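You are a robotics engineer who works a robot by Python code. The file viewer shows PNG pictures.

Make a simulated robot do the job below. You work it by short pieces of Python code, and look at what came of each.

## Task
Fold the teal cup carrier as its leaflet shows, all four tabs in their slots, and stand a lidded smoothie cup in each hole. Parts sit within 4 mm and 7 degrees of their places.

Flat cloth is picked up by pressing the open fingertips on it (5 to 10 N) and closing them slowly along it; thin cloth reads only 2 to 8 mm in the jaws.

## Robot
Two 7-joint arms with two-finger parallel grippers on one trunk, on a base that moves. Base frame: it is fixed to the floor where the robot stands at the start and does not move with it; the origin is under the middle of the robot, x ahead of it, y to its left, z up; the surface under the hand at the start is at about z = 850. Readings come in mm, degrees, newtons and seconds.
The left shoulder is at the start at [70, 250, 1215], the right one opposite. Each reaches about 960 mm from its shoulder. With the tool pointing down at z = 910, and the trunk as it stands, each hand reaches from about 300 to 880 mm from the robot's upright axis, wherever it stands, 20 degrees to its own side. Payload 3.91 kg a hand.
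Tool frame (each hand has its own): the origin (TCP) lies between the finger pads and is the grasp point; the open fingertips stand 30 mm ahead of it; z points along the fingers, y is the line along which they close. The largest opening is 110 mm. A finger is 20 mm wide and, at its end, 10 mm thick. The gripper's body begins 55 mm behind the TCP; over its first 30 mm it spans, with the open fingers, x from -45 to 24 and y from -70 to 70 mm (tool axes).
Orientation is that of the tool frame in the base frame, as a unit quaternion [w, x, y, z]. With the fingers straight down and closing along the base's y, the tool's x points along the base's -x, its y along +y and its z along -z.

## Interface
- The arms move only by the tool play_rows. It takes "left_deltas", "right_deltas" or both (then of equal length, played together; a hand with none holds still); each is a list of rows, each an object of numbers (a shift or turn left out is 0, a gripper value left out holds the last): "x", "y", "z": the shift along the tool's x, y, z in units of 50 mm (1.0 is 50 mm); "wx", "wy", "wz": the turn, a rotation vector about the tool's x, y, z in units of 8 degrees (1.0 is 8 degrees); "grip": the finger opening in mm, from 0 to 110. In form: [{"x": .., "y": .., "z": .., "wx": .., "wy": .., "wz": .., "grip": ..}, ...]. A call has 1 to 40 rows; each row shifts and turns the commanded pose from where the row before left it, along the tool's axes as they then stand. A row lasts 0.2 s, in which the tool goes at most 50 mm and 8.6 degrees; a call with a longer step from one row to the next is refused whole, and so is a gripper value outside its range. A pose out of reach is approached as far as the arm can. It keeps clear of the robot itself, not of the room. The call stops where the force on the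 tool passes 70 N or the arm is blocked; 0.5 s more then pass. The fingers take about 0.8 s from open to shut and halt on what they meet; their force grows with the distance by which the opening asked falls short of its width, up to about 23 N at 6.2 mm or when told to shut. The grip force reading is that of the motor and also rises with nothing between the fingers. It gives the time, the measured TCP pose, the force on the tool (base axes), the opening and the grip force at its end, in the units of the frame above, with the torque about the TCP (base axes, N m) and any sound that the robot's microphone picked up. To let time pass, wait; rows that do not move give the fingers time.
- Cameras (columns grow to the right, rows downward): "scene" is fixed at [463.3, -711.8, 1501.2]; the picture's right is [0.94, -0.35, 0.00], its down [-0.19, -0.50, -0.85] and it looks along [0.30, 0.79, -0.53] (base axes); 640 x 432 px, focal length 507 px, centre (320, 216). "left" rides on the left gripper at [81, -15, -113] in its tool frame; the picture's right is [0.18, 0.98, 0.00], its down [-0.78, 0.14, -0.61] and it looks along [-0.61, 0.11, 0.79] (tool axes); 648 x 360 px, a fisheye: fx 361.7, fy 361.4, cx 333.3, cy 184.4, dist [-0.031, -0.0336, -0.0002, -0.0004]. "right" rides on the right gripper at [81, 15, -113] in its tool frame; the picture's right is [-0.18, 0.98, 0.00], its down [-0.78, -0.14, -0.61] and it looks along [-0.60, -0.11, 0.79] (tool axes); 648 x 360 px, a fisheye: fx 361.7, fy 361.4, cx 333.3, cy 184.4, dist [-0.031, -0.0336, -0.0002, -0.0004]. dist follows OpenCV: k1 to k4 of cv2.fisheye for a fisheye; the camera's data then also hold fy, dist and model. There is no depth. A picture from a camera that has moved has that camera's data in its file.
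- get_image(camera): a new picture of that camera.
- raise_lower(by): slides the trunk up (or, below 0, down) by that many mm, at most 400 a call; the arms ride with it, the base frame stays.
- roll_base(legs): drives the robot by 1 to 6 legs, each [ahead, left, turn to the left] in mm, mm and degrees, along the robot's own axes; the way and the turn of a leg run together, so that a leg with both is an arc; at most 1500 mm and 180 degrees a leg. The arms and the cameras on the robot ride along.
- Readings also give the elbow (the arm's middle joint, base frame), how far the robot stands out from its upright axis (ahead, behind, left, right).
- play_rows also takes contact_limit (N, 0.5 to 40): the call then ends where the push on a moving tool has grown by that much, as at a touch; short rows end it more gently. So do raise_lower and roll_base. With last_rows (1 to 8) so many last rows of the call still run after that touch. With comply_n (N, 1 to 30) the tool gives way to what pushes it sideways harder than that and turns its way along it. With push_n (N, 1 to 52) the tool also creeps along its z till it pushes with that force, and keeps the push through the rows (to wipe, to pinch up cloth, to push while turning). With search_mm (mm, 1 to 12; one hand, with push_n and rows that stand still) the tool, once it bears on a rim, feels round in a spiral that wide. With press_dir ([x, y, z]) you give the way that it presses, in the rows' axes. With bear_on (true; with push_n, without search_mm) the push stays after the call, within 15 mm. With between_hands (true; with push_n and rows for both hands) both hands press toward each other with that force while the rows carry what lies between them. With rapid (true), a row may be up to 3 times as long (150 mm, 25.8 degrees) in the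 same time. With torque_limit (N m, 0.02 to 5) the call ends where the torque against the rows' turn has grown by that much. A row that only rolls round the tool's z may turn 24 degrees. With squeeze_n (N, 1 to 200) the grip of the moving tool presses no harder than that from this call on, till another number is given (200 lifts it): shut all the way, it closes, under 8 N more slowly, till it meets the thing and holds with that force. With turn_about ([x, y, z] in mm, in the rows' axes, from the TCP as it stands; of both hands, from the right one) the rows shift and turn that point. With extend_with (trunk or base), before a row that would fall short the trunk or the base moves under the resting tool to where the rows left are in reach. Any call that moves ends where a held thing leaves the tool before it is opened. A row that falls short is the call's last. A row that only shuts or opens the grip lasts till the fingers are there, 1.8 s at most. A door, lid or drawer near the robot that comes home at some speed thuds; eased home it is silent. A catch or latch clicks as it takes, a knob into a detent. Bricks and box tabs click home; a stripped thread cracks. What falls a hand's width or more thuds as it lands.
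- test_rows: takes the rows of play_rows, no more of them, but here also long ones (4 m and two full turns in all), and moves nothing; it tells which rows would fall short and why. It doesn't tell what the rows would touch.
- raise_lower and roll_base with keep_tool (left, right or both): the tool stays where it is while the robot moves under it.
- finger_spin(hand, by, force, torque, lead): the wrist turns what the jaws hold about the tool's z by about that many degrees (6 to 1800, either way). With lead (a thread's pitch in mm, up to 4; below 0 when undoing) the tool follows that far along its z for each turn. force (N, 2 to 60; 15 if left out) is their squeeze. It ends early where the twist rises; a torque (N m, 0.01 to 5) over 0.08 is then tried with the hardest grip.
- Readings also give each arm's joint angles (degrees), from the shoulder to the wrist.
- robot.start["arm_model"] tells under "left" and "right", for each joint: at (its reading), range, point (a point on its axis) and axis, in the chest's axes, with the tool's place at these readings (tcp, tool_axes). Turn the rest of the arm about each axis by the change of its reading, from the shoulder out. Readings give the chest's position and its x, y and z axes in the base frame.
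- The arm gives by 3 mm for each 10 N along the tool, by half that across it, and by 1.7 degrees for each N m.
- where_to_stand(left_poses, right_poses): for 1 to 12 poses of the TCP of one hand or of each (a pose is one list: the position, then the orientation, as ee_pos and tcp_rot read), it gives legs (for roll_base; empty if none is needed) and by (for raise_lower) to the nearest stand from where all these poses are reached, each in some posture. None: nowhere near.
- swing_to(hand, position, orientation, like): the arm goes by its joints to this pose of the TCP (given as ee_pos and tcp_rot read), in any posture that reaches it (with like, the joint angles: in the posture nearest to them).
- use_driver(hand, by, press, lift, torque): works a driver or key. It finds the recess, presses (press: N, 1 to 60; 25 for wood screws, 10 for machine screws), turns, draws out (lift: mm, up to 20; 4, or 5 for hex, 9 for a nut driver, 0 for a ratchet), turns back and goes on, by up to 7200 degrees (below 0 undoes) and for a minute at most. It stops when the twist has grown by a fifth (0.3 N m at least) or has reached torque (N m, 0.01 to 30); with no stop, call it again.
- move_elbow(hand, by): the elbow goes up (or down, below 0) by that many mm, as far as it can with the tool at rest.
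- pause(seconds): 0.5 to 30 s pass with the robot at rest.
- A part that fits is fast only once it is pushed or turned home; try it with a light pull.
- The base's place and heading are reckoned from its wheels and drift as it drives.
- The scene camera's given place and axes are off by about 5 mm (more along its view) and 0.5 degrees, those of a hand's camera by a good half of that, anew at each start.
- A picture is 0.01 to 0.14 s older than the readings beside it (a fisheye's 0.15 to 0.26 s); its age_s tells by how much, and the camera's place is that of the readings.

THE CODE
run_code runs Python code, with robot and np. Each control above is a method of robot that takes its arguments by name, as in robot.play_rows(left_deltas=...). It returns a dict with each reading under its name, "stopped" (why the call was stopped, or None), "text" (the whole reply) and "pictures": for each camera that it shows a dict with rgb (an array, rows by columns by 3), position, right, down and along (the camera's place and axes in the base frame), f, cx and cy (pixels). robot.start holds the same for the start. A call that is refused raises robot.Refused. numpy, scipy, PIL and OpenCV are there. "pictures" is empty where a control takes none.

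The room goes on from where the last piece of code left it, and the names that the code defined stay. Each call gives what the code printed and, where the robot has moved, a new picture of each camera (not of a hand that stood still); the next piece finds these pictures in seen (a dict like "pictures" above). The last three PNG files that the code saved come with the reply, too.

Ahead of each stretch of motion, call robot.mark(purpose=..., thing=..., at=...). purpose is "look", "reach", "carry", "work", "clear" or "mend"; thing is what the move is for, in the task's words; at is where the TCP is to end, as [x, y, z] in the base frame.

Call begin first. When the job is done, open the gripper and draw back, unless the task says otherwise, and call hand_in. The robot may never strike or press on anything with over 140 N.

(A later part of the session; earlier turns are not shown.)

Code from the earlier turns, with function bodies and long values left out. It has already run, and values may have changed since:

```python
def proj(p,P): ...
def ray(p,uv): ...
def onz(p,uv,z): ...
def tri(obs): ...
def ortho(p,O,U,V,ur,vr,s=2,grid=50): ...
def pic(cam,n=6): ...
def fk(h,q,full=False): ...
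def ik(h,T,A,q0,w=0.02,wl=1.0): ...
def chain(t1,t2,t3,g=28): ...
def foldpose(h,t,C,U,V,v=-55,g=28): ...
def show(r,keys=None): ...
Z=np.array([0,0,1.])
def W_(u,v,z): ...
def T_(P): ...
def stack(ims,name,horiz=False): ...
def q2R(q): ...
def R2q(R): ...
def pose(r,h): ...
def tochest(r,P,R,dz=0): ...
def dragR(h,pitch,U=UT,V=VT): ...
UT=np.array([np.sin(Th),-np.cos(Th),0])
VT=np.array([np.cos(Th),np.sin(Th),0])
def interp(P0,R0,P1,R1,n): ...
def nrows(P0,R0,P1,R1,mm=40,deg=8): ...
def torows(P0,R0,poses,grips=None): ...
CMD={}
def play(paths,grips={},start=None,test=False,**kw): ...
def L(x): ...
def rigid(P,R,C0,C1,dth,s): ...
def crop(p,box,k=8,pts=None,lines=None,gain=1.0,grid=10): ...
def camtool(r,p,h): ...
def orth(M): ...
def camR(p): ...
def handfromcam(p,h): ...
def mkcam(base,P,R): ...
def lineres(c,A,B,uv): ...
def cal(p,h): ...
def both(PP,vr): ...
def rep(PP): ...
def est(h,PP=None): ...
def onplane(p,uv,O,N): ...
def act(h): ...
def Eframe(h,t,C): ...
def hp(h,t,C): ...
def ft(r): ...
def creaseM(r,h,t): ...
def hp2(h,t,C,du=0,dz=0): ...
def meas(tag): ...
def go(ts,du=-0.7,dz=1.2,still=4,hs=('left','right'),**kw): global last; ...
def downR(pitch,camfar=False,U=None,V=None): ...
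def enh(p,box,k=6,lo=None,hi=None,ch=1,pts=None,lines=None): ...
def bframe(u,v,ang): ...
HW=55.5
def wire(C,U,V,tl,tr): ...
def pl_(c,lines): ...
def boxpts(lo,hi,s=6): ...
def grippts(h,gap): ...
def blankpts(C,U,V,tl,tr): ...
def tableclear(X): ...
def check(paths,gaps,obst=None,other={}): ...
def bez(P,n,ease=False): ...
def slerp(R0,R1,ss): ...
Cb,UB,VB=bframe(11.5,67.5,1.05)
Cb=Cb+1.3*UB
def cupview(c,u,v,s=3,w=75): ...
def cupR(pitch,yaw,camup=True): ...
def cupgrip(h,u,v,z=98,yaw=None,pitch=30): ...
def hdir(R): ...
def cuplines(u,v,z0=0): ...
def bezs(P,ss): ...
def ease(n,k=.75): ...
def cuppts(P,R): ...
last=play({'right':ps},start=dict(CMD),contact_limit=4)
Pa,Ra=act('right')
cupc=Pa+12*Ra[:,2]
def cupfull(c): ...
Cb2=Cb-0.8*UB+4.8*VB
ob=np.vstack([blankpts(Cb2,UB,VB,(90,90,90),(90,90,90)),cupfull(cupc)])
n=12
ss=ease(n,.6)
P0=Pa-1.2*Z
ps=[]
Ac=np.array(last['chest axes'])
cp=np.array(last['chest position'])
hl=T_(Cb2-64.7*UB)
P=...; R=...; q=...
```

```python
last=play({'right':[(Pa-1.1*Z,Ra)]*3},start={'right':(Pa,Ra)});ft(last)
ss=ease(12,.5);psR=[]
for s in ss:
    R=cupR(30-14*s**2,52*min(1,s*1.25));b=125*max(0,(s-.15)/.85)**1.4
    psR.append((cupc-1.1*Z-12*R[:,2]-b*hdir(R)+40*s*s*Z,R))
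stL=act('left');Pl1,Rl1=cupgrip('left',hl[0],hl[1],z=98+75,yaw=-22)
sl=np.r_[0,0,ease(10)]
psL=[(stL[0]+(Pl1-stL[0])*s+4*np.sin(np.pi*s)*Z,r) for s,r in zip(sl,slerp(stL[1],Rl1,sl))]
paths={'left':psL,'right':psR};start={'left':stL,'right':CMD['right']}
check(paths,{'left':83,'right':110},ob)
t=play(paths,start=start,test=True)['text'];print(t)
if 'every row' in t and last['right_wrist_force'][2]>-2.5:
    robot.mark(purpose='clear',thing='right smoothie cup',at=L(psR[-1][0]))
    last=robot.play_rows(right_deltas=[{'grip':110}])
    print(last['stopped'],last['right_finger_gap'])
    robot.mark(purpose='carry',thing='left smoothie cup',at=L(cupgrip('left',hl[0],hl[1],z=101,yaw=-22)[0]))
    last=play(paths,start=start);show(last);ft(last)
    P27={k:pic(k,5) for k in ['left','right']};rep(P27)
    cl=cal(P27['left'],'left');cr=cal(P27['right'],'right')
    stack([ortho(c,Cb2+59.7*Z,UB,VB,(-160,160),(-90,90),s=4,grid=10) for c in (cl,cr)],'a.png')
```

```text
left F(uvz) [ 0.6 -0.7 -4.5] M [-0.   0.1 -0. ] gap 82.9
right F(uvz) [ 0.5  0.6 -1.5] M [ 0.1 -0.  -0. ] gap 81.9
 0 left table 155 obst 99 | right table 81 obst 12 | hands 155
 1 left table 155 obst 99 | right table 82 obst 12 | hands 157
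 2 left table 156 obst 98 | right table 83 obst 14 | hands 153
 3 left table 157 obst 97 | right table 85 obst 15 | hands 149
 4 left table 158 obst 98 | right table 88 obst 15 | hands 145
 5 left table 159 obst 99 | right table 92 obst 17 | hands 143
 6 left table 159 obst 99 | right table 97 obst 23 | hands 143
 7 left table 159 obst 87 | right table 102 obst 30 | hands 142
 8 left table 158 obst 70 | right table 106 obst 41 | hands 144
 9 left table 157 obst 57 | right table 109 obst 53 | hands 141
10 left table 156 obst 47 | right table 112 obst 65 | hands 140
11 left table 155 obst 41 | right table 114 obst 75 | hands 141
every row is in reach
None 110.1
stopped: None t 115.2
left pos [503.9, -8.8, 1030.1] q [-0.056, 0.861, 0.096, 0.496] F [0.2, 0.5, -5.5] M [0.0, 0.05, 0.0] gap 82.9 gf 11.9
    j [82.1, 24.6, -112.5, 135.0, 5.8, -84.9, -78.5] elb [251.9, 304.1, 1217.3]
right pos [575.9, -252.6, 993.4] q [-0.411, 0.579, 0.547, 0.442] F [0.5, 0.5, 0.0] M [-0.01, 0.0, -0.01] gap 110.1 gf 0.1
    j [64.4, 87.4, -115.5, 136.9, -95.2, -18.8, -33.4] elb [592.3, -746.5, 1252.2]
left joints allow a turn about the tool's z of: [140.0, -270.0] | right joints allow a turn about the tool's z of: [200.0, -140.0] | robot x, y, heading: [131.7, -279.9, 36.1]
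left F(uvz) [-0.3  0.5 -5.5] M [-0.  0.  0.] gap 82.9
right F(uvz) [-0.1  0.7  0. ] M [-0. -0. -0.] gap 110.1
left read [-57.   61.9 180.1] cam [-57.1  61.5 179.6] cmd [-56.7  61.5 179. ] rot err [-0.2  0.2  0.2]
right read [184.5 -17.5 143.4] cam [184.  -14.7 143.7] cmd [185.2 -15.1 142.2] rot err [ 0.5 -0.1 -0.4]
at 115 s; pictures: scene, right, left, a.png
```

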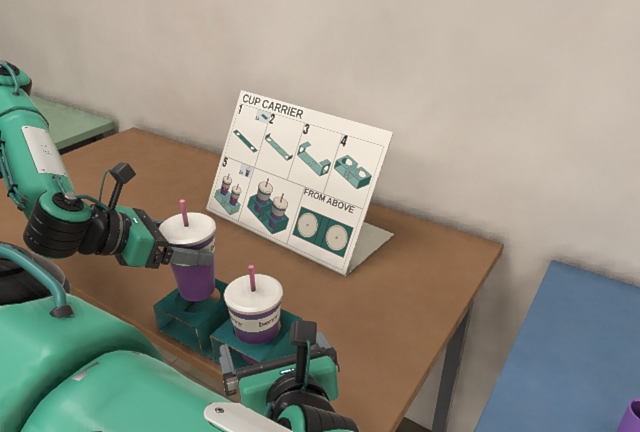

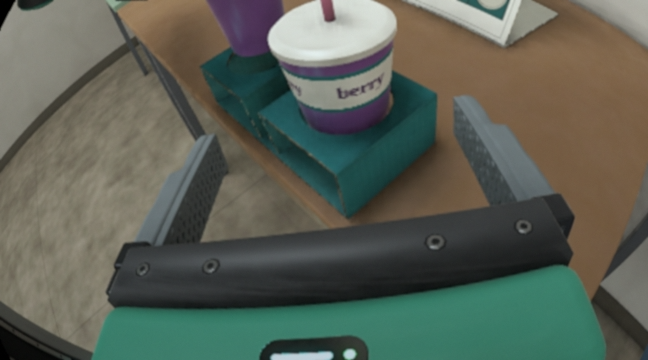

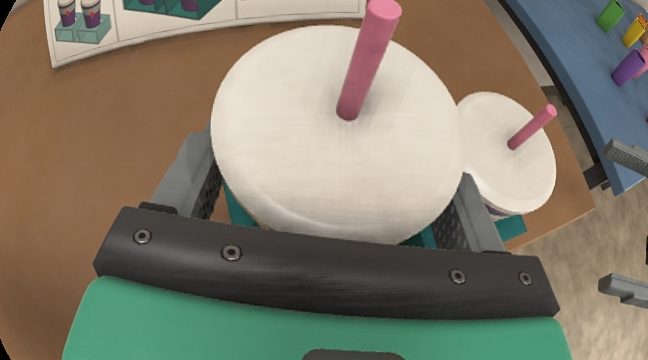

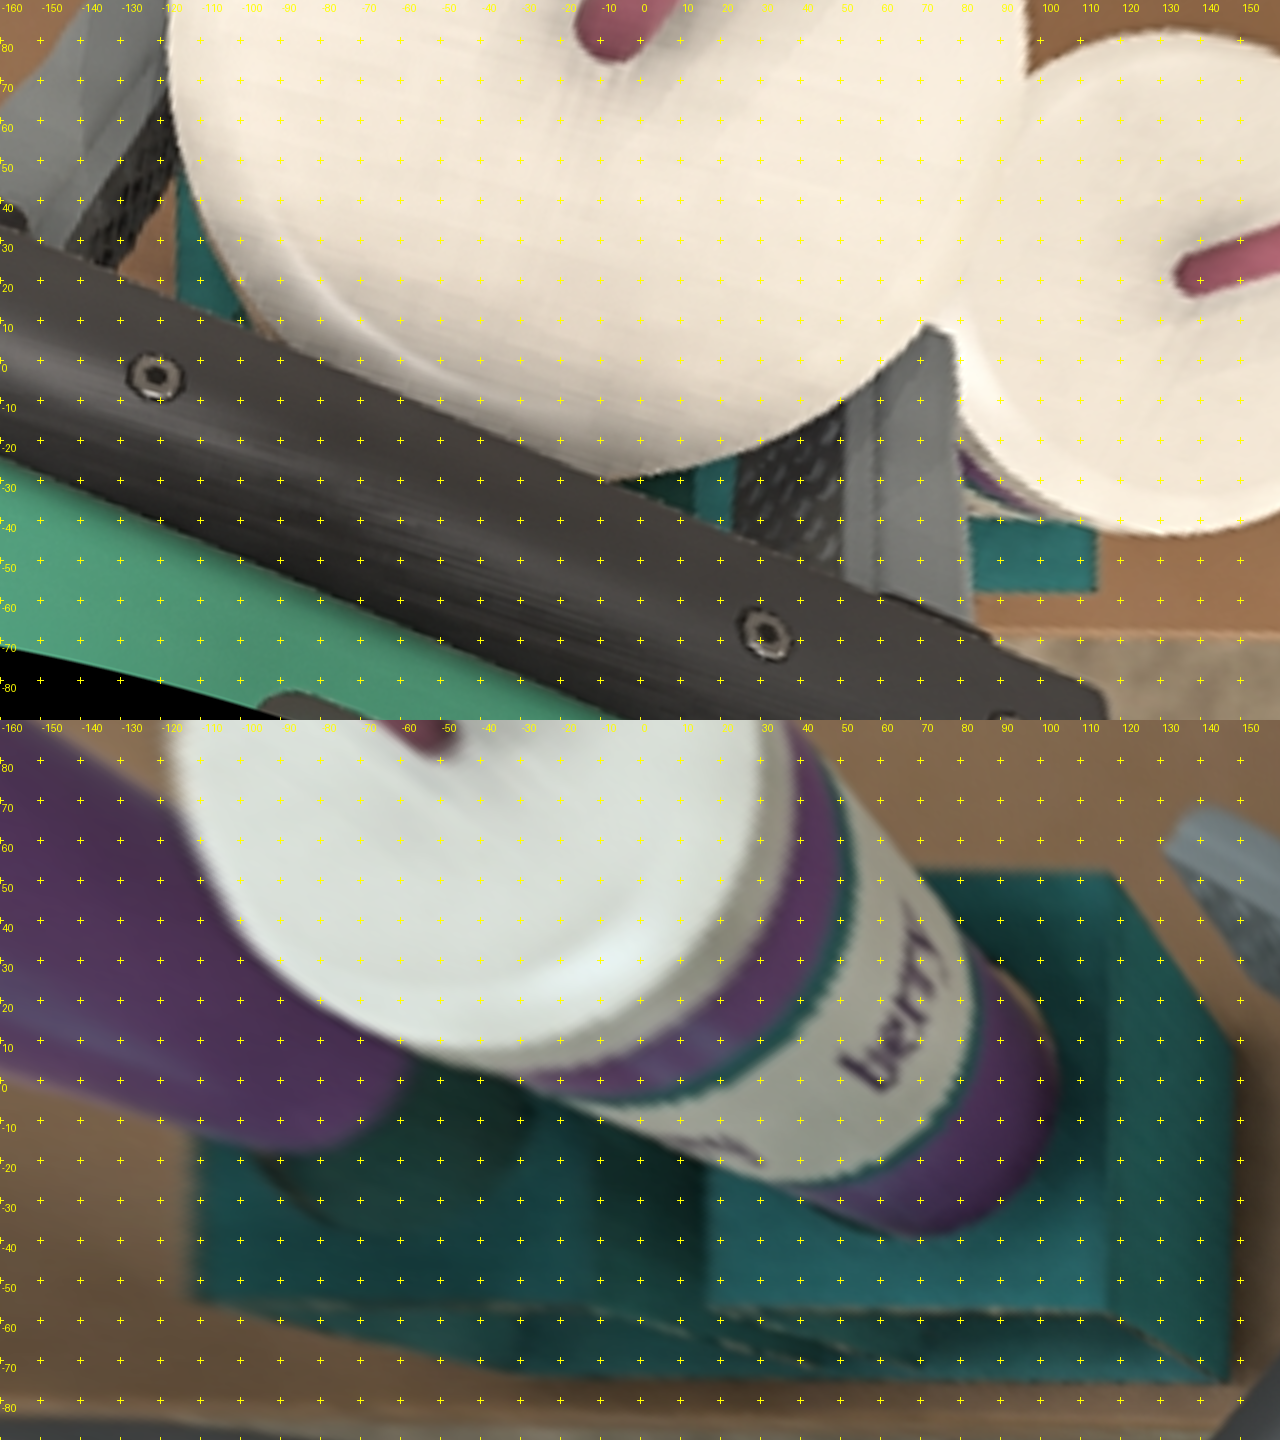

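```python
P,R=CMD['left'];P=P-0.2*UB-2.0*VB
ps=[(P-d*Z,R) for d in (3,10,22,36,49,58,62)]+[(P-62*Z,R)]*2
last=play({'left':ps},start=dict(CMD));show(last);ft(last)
P28={k:pic(k,5) for k in ['left','right']};rep(P28)
cl=cal(P28['left'],'left');cr=cal(P28['right'],'right')
Sc=pic('scene',5)
stack([ortho(cl,Cb2+59.7*Z,UB,VB,(-160,160),(-90,90),s=4,grid=10),crop(P28['right'],(180,0,340,110),8,gain=2)],'a.png')
crop(Sc,(130,220,320,370),7,gain=1.8).save('b.png')
```

```text
stopped: None t 117.8
left pos [499.6, -9.0, 968.6] q [-0.056, 0.861, 0.096, 0.496] F [0.2, -0.3, -4.3] M [0.0, 0.03, 0.01] gap 82.9 gf 11.3
    j [75.9, 24.0, -117.5, 130.1, -3.1, -83.0, -76.4] elb [249.2, 293.7, 1173.6]
right pos [575.9, -252.7, 993.3] q [-0.412, 0.58, 0.547, 0.442] F [-0.6, 0.5, -0.4] M [-0.02, 0.02, -0.01] gap 110.1 gf 0.0
    j [64.4, 87.4, -115.5, 136.9, -95.2, -18.8, -33.4] elb [592.3, -746.5, 1252.2]
left joints allow a turn about the tool's z of: [140.0, -290.0] | robot x, y, heading: [131.7, -279.9, 36.1]
left F(uvz) [ 0.4 -0.  -4.3] M [-0.  0.  0.] gap 82.9
right F(uvz) [-0.8 -0.2 -0.4] M [-0. -0. -0.] gap 110.1
left read [-59.3  58.3 118.6] cam [-58.2  58.7 117.6] cmd [-56.8  59.5 117. ] rot err [-0.2  0.3  0. ]
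right read [184.6 -17.5 143.3] cam [184.  -14.8 143.7] cmd [185.2 -15.1 142.2] rot err [ 0.4 -0.1 -0.4]
at 118 s; pictures: scene, left, a.png, b.png
```

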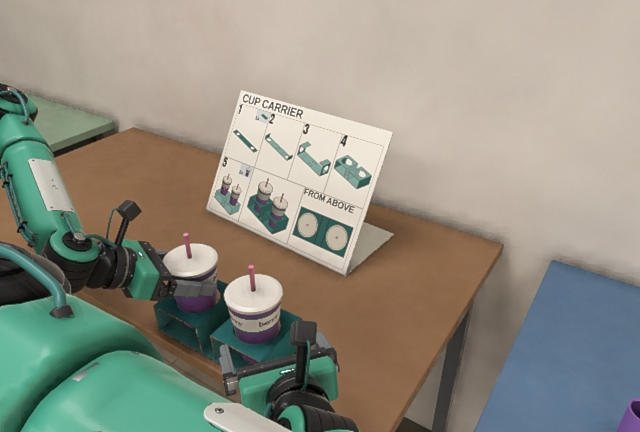

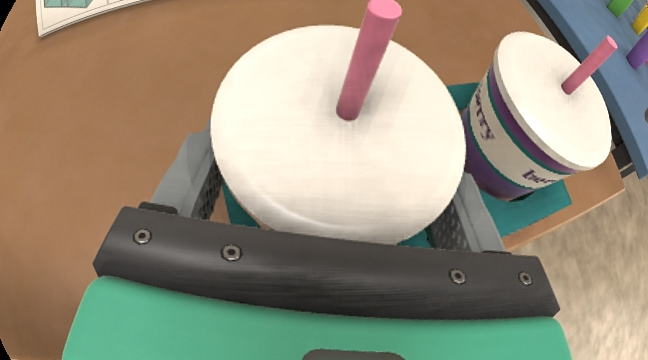

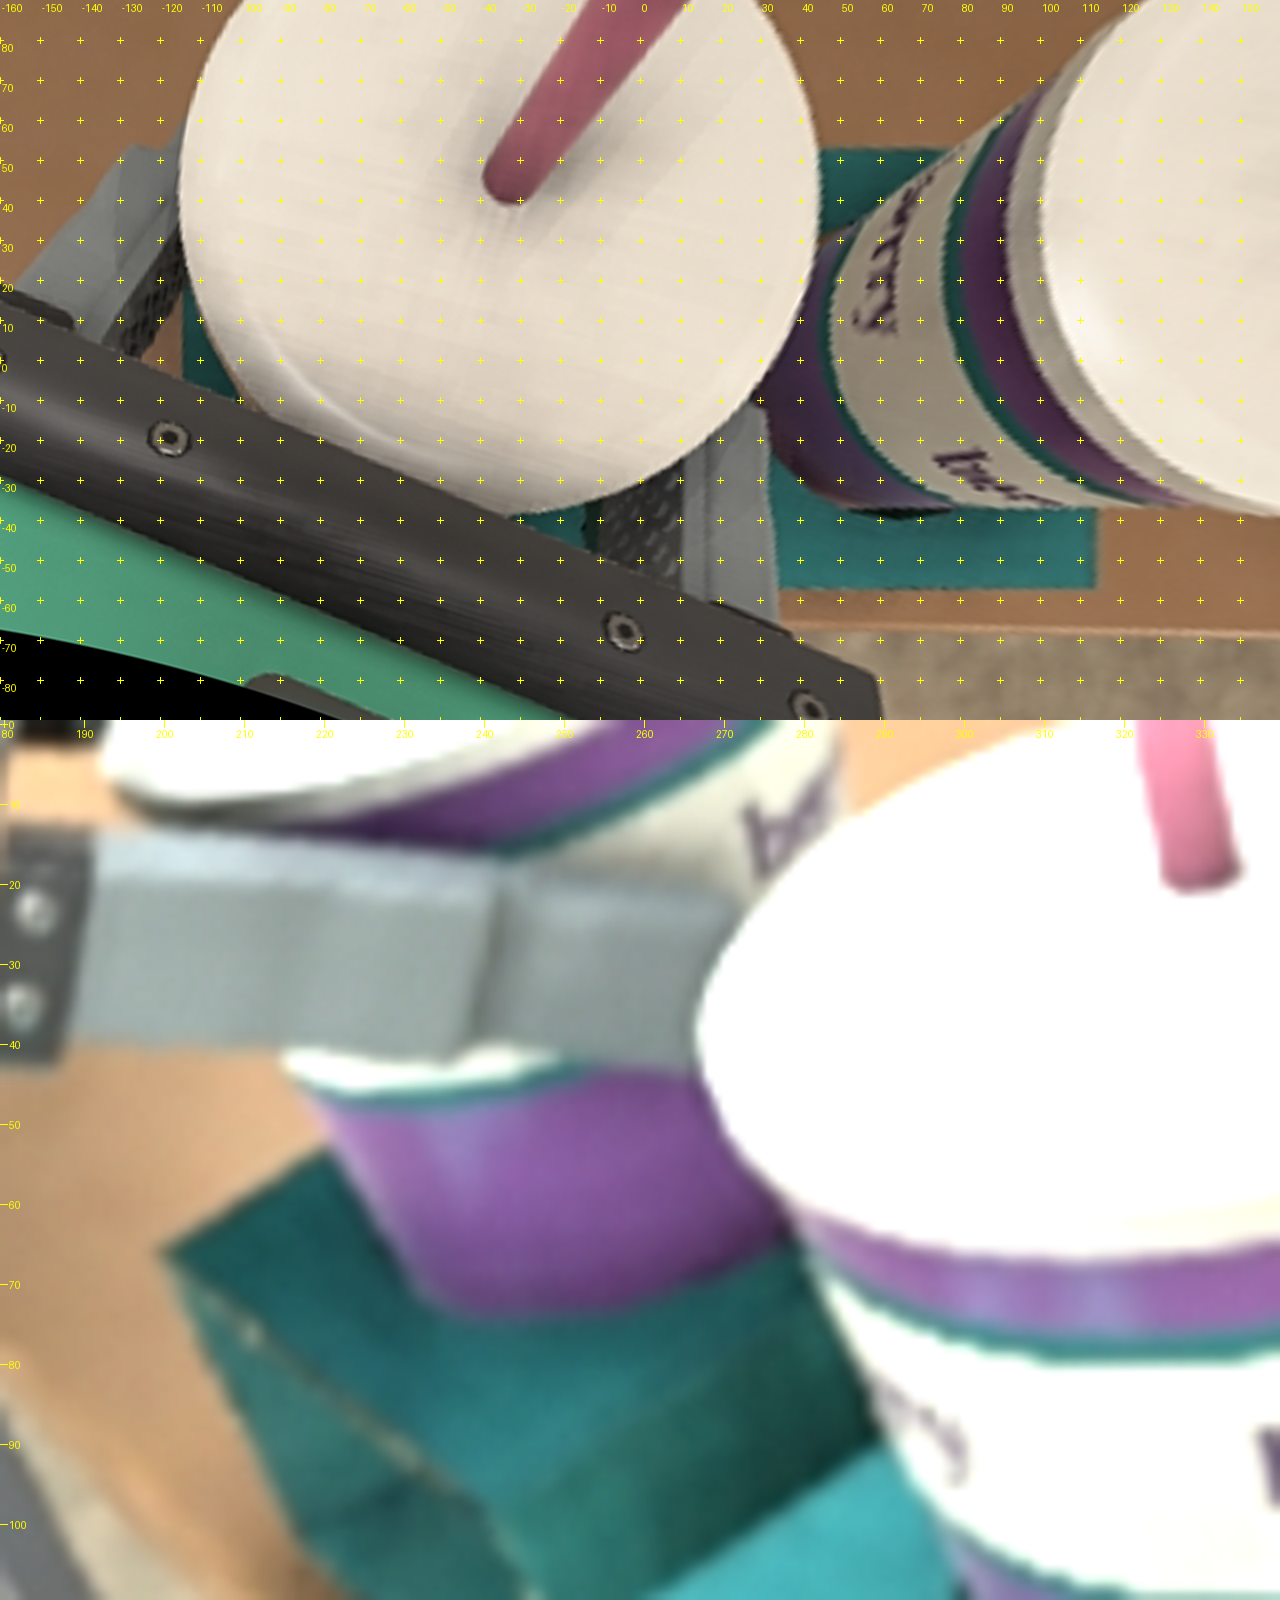

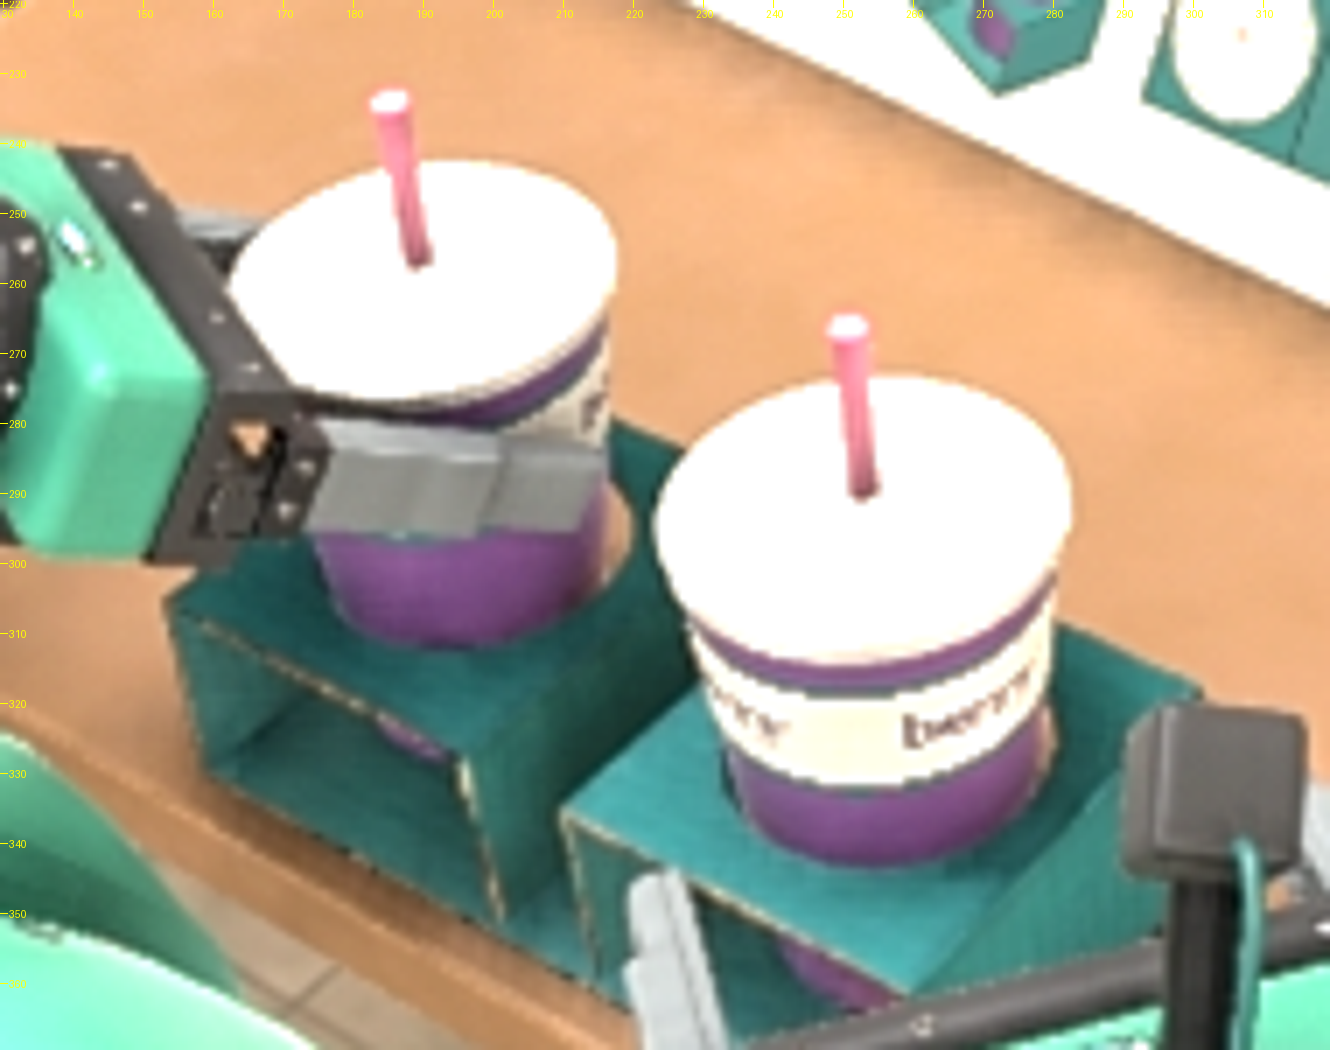

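```python
P,R=CMD['left'];P=P+1.9*UB+1.2*VB
ps=[(P-d*Z,R) for d in (3,6,8,9.3,10.2,11,11.7,12.4,13)]
last=play({'left':ps},start=dict(CMD),contact_limit=4);show(last);ft(last)
Pa,Ra=act('left');print(T_(Pa))
if last['left_wrist_force'][2]<-2.5:
    last=play({'left':[(Pa-1.1*Z,Ra)]*3},start={'left':(Pa,Ra)});ft(last)
Sc=pic('scene',5)
crop(Sc,(130,220,320,370),7,gain=1.8).save('b.png')
```

```text
stopped: stopped in row 7 (left hand): the force on the tool changed by as much as was asked; the commanded pose now lies on the row's line, as far along as the tool got t 119.7
left pos [502.7, -9.5, 957.6] q [-0.055, 0.862, 0.095, 0.495] F [0.1, -0.7, -3.8] M [-0.01, 0.08, 0.0] gap 82.9 gf 11.4
    j [75.6, 23.6, -118.4, 129.0, -3.9, -82.4, -75.5] elb [249.1, 294.8, 1167.6]
right pos [575.9, -252.6, 993.4] q [-0.412, 0.58, 0.547, 0.442] F [0.2, -0.1, 0.1] M [-0.04, 0.02, 0.04] gap 110.1 gf 0.1
    j [64.6, 87.6, -115.3, 137.1, -95.0, -18.6, -33.4] elb [588.0, -745.5, 1248.4]
left joints allow a turn about the tool's z of: [130.0, -290.0] | robot x, y, heading: [131.7, -279.9, 36.1] | stopped in row 7 (left hand): the force on the tool changed by as much as was asked; the commanded pose now lies on the row's line, as far along as the tool got
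left F(uvz) [ 0.6 -0.3 -3.8] M [-0.1  0.   0. ] gap 82.9
right F(uvz) [0.2 0.1 0.1] M [-0. -0.  0.] gap 110.1
[-57.5  60.4 106.9]
left F(uvz) [ 1.5 -0.2 -0.9] M [-0.  -0.1  0. ] gap 82.9
right F(uvz) [ 0.4  0.3 -0.3] M [ 0. -0. -0.] gap 110.1
at 120 s; pictures: scene, left, b.png
```

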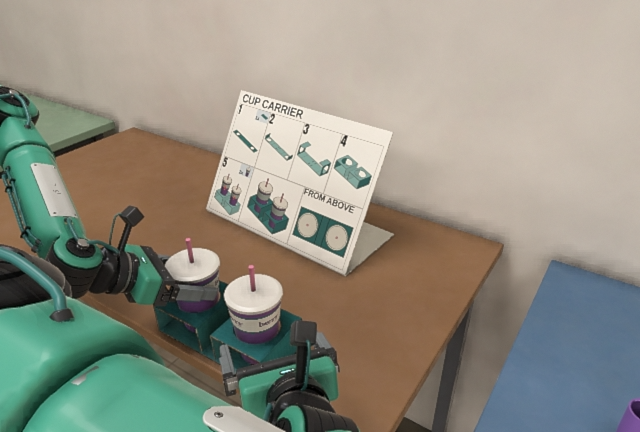

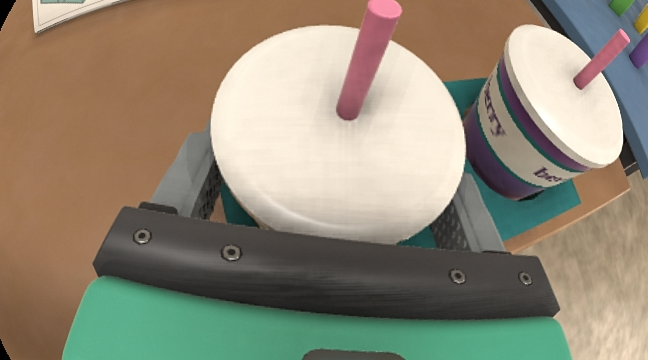

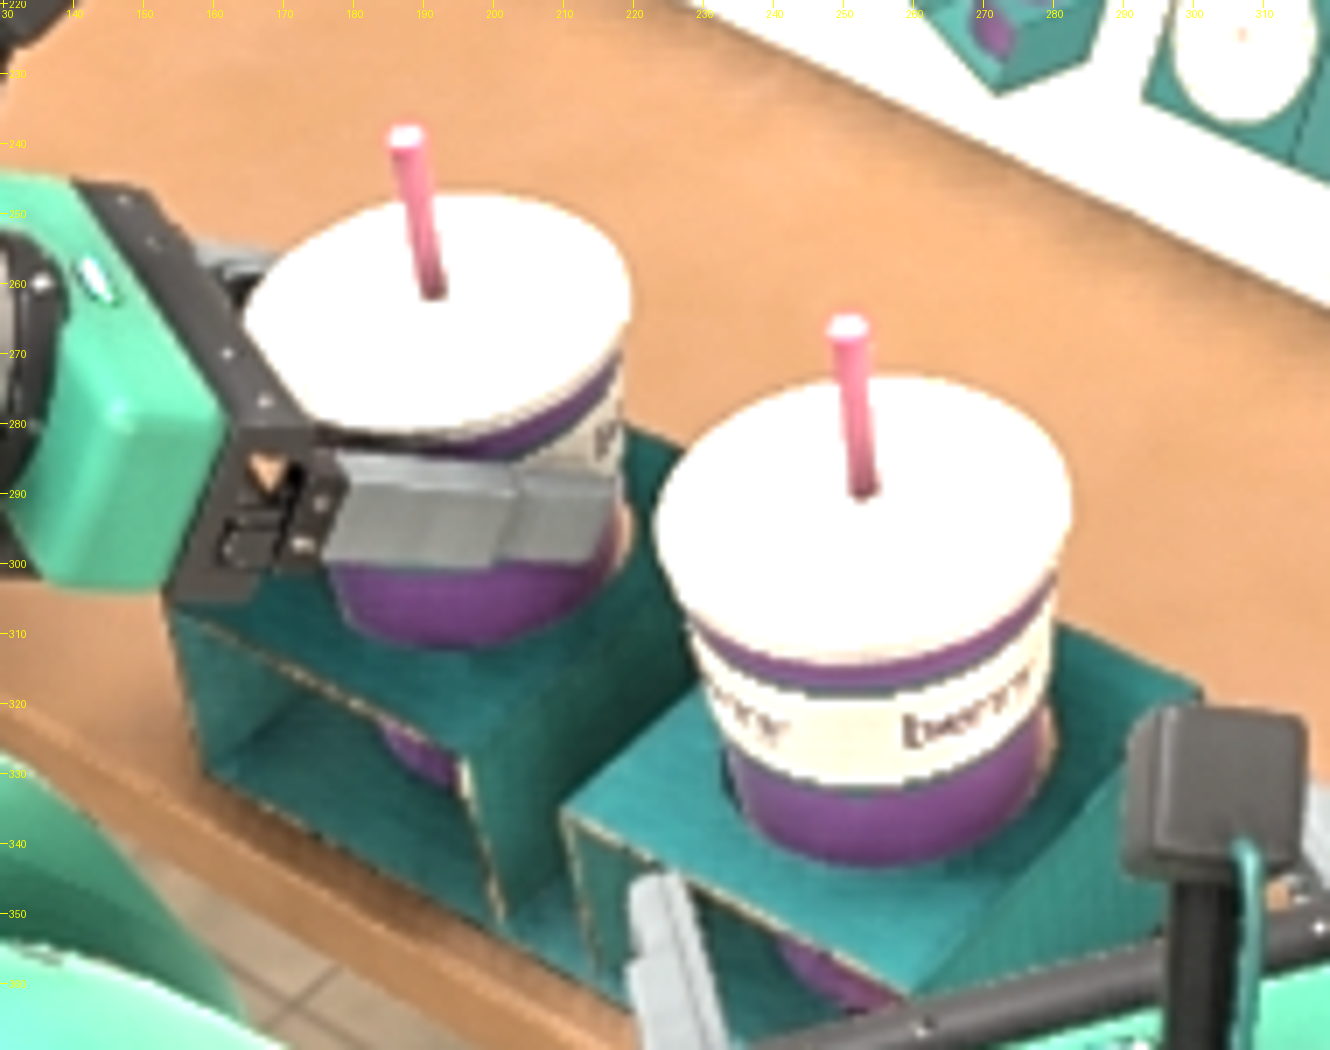

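```python
Pa,Ra=act('left');cupl=Pa+12*Ra[:,2]
ob=np.vstack([blankpts(Cb2,UB,VB,(90,90,90),(90,90,90)),cupfull(cupc),cupfull(cupl)])
psL=[]
for s in ease(9,.6):
    R=cupR(30-20*s**2,-22-6*s);psL.append((cupl-12*R[:,2]-125*s*hdir(R)+8*s*Z,R))
check({'left':psL},{'left':106},ob,other={'right':(*act('right'),110)})
t=play({'left':psL},start={'left':(Pa,Ra)},test=True)['text'];print(t)
if 'every row' in t:
    robot.mark(purpose='clear',thing='left smoothie cup',at=L(psL[-1][0]))
    last=robot.play_rows(left_deltas=[{'grip':106}]);print(last['stopped'],last['left_finger_gap'])
    last=play({'left':psL},start={'left':(Pa,Ra)});show(last)
    P29={k:pic(k,6) for k in ['left','right','scene']}
    cl=cal(P29['left'],'left')
    stack([ortho(cl,Cb2-(HW+1.5)*VB,UB,Z,(-150,150),(-15,130),s=5,grid=10),ortho(cl,Cb2+59.7*Z,UB,VB,(-150,150),(-80,80),s=5,grid=10)],'a.png')
    crop(P29['scene'],(130,220,320,390),6,gain=1.5).save('b.png')
```

```text
0 left table 84 obst 13 | hands 129
 1 left table 85 obst 13 | hands 131
 2 left table 86 obst 16 | hands 136
 3 left table 87 obst 23 | hands 141
 4 left table 89 obst 34 | hands 147
 5 left table 91 obst 44 | hands 153
 6 left table 93 obst 51 | hands 159
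 7 left table 95 obst 57 | hands 165
 8 left table 96 obst 63 | hands 170
every row is in reach
None 105.7
stopped: None t 123.3
left pos [375.7, -23.3, 958.2] q [-0.038, 0.764, 0.044, 0.642] F [0.0, -0.2, 0.5] M [0.0, 0.04, -0.03] gap 105.7 gf 0.0
    j [55.1, 37.7, -125.9, 137.4, -53.1, -85.1, -80.1] elb [115.4, 308.9, 1075.5]
right pos [575.7, -252.4, 993.5] q [-0.411, 0.58, 0.547, 0.442] F [-0.2, 0.7, 0.0] M [0.0, 0.02, 0.02] gap 110.1 gf 0.1
    j [64.4, 87.3, -115.5, 136.7, -95.3, -18.8, -33.2] elb [588.5, -742.1, 1250.6]
left joints allow a turn about the tool's z of: [100.0, -360.0] | robot x, y, heading: [131.7, -279.9, 36.1]
at 123 s; pictures: scene, left, a.png, b.png
```

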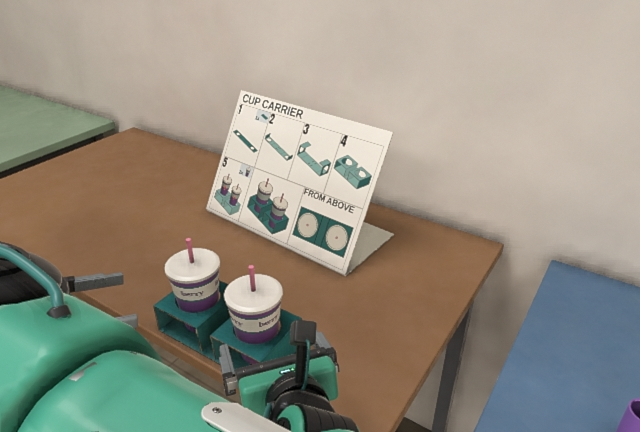

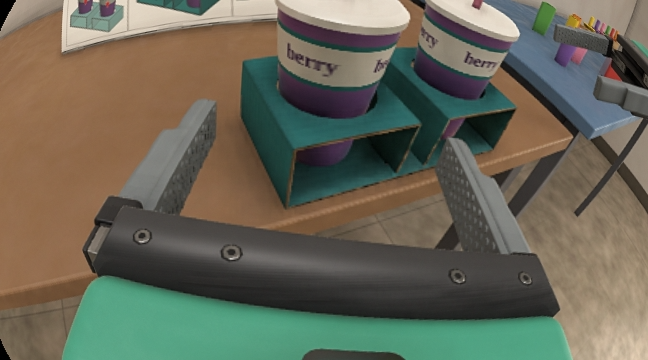

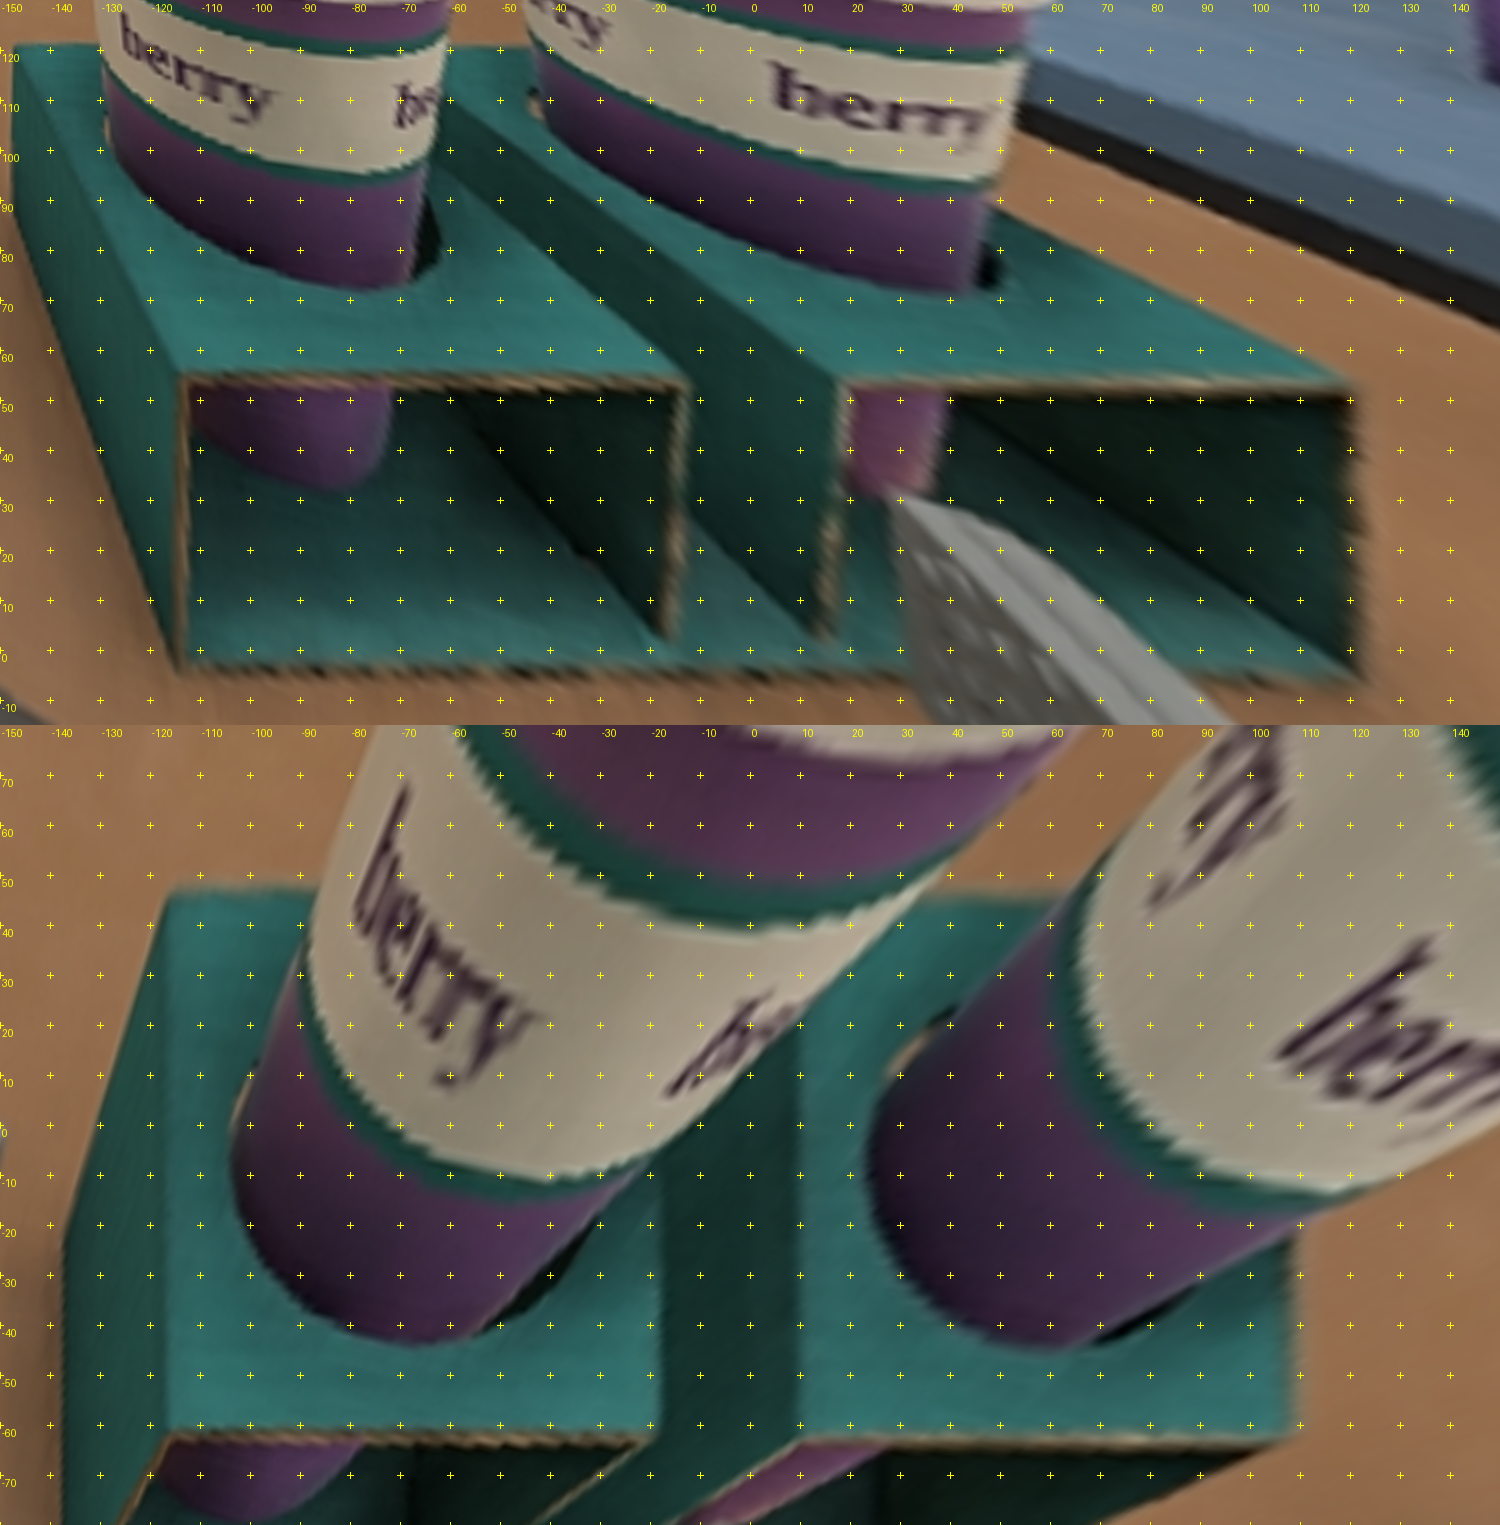

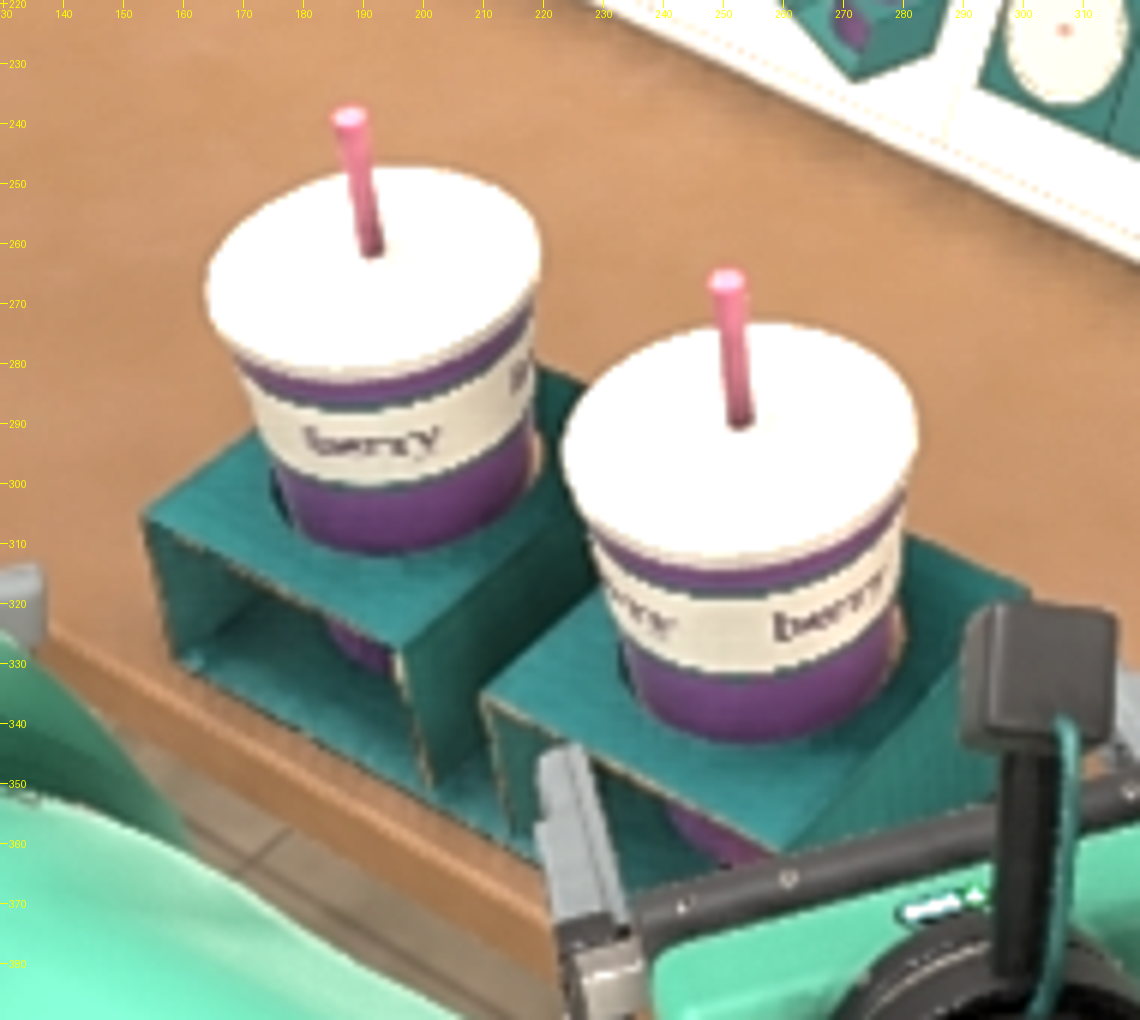

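```python
robot.mark(purpose='clear',thing='cup carrier with cups',at=L(pose(last,'left')[0]-130*VT))
last=robot.roll_base(legs=[[-130,0,0]]);show(last)
P30={k:pic(k,5) for k in ['left','right','scene']}
stack([crop(P30['left'],(260,0,560,150),5,gain=1.5,grid=0),crop(P30['scene'],(120,225,330,395),5,gain=1.3,grid=0)],'a.png')
```

```text
stopped: None t 125.2
left pos [269.6, -100.7, 958.2] q [-0.037, 0.765, 0.044, 0.642] F [0.8, -0.2, -0.8] M [0.03, -0.01, 0.0] gap 105.7 gf 0.1
    j [55.2, 37.8, -126.0, 137.4, -53.0, -85.0, -80.0] elb [7.2, 228.7, 1076.7]
right pos [468.0, -331.5, 993.9] q [-0.411, 0.58, 0.548, 0.441] F [-0.3, 0.1, 0.2] M [-0.02, 0.02, -0.01] gap 110.1 gf 0.0
    j [64.4, 87.2, -115.5, 136.7, -95.3, -18.8, -33.2] elb [483.7, -822.6, 1250.3]
robot x, y, heading: [22.5, -353.8, 35.5]
at 125 s; pictures: scene, right, left, a.png
```

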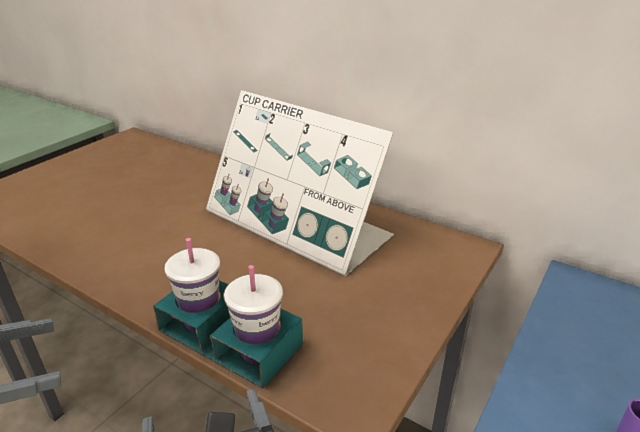

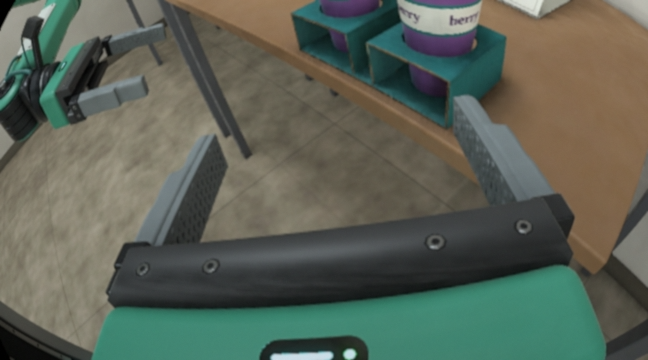

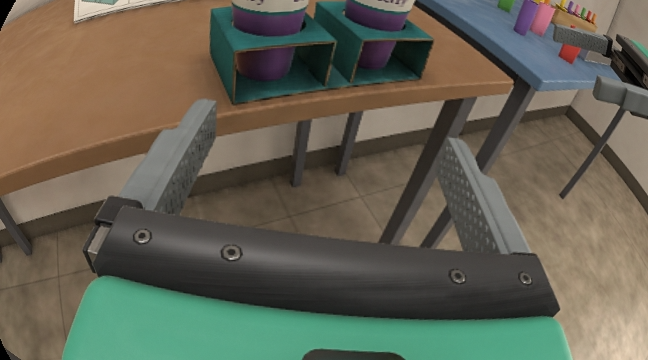

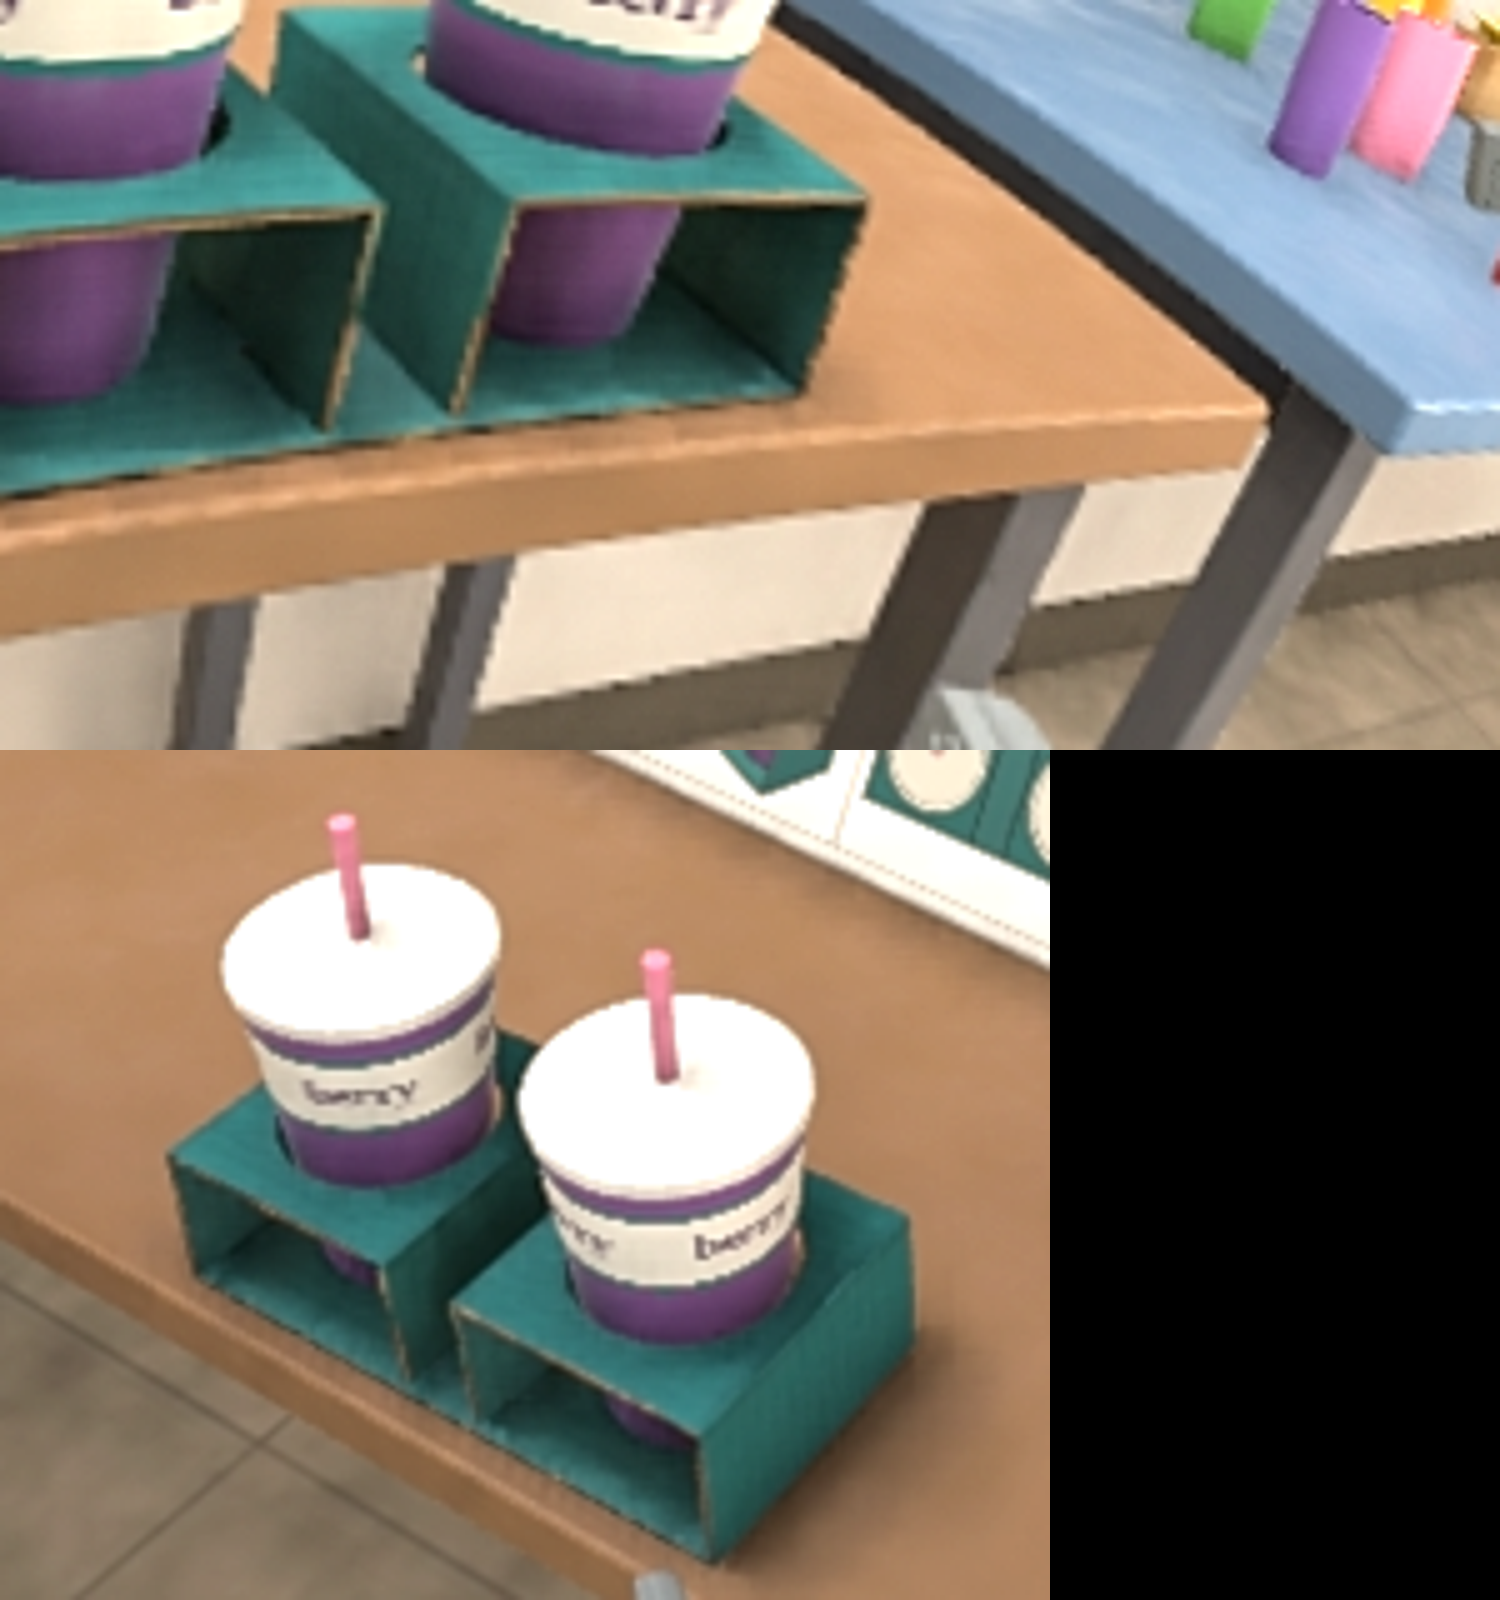

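Request:
hand_in()

```text
Handed in.
```

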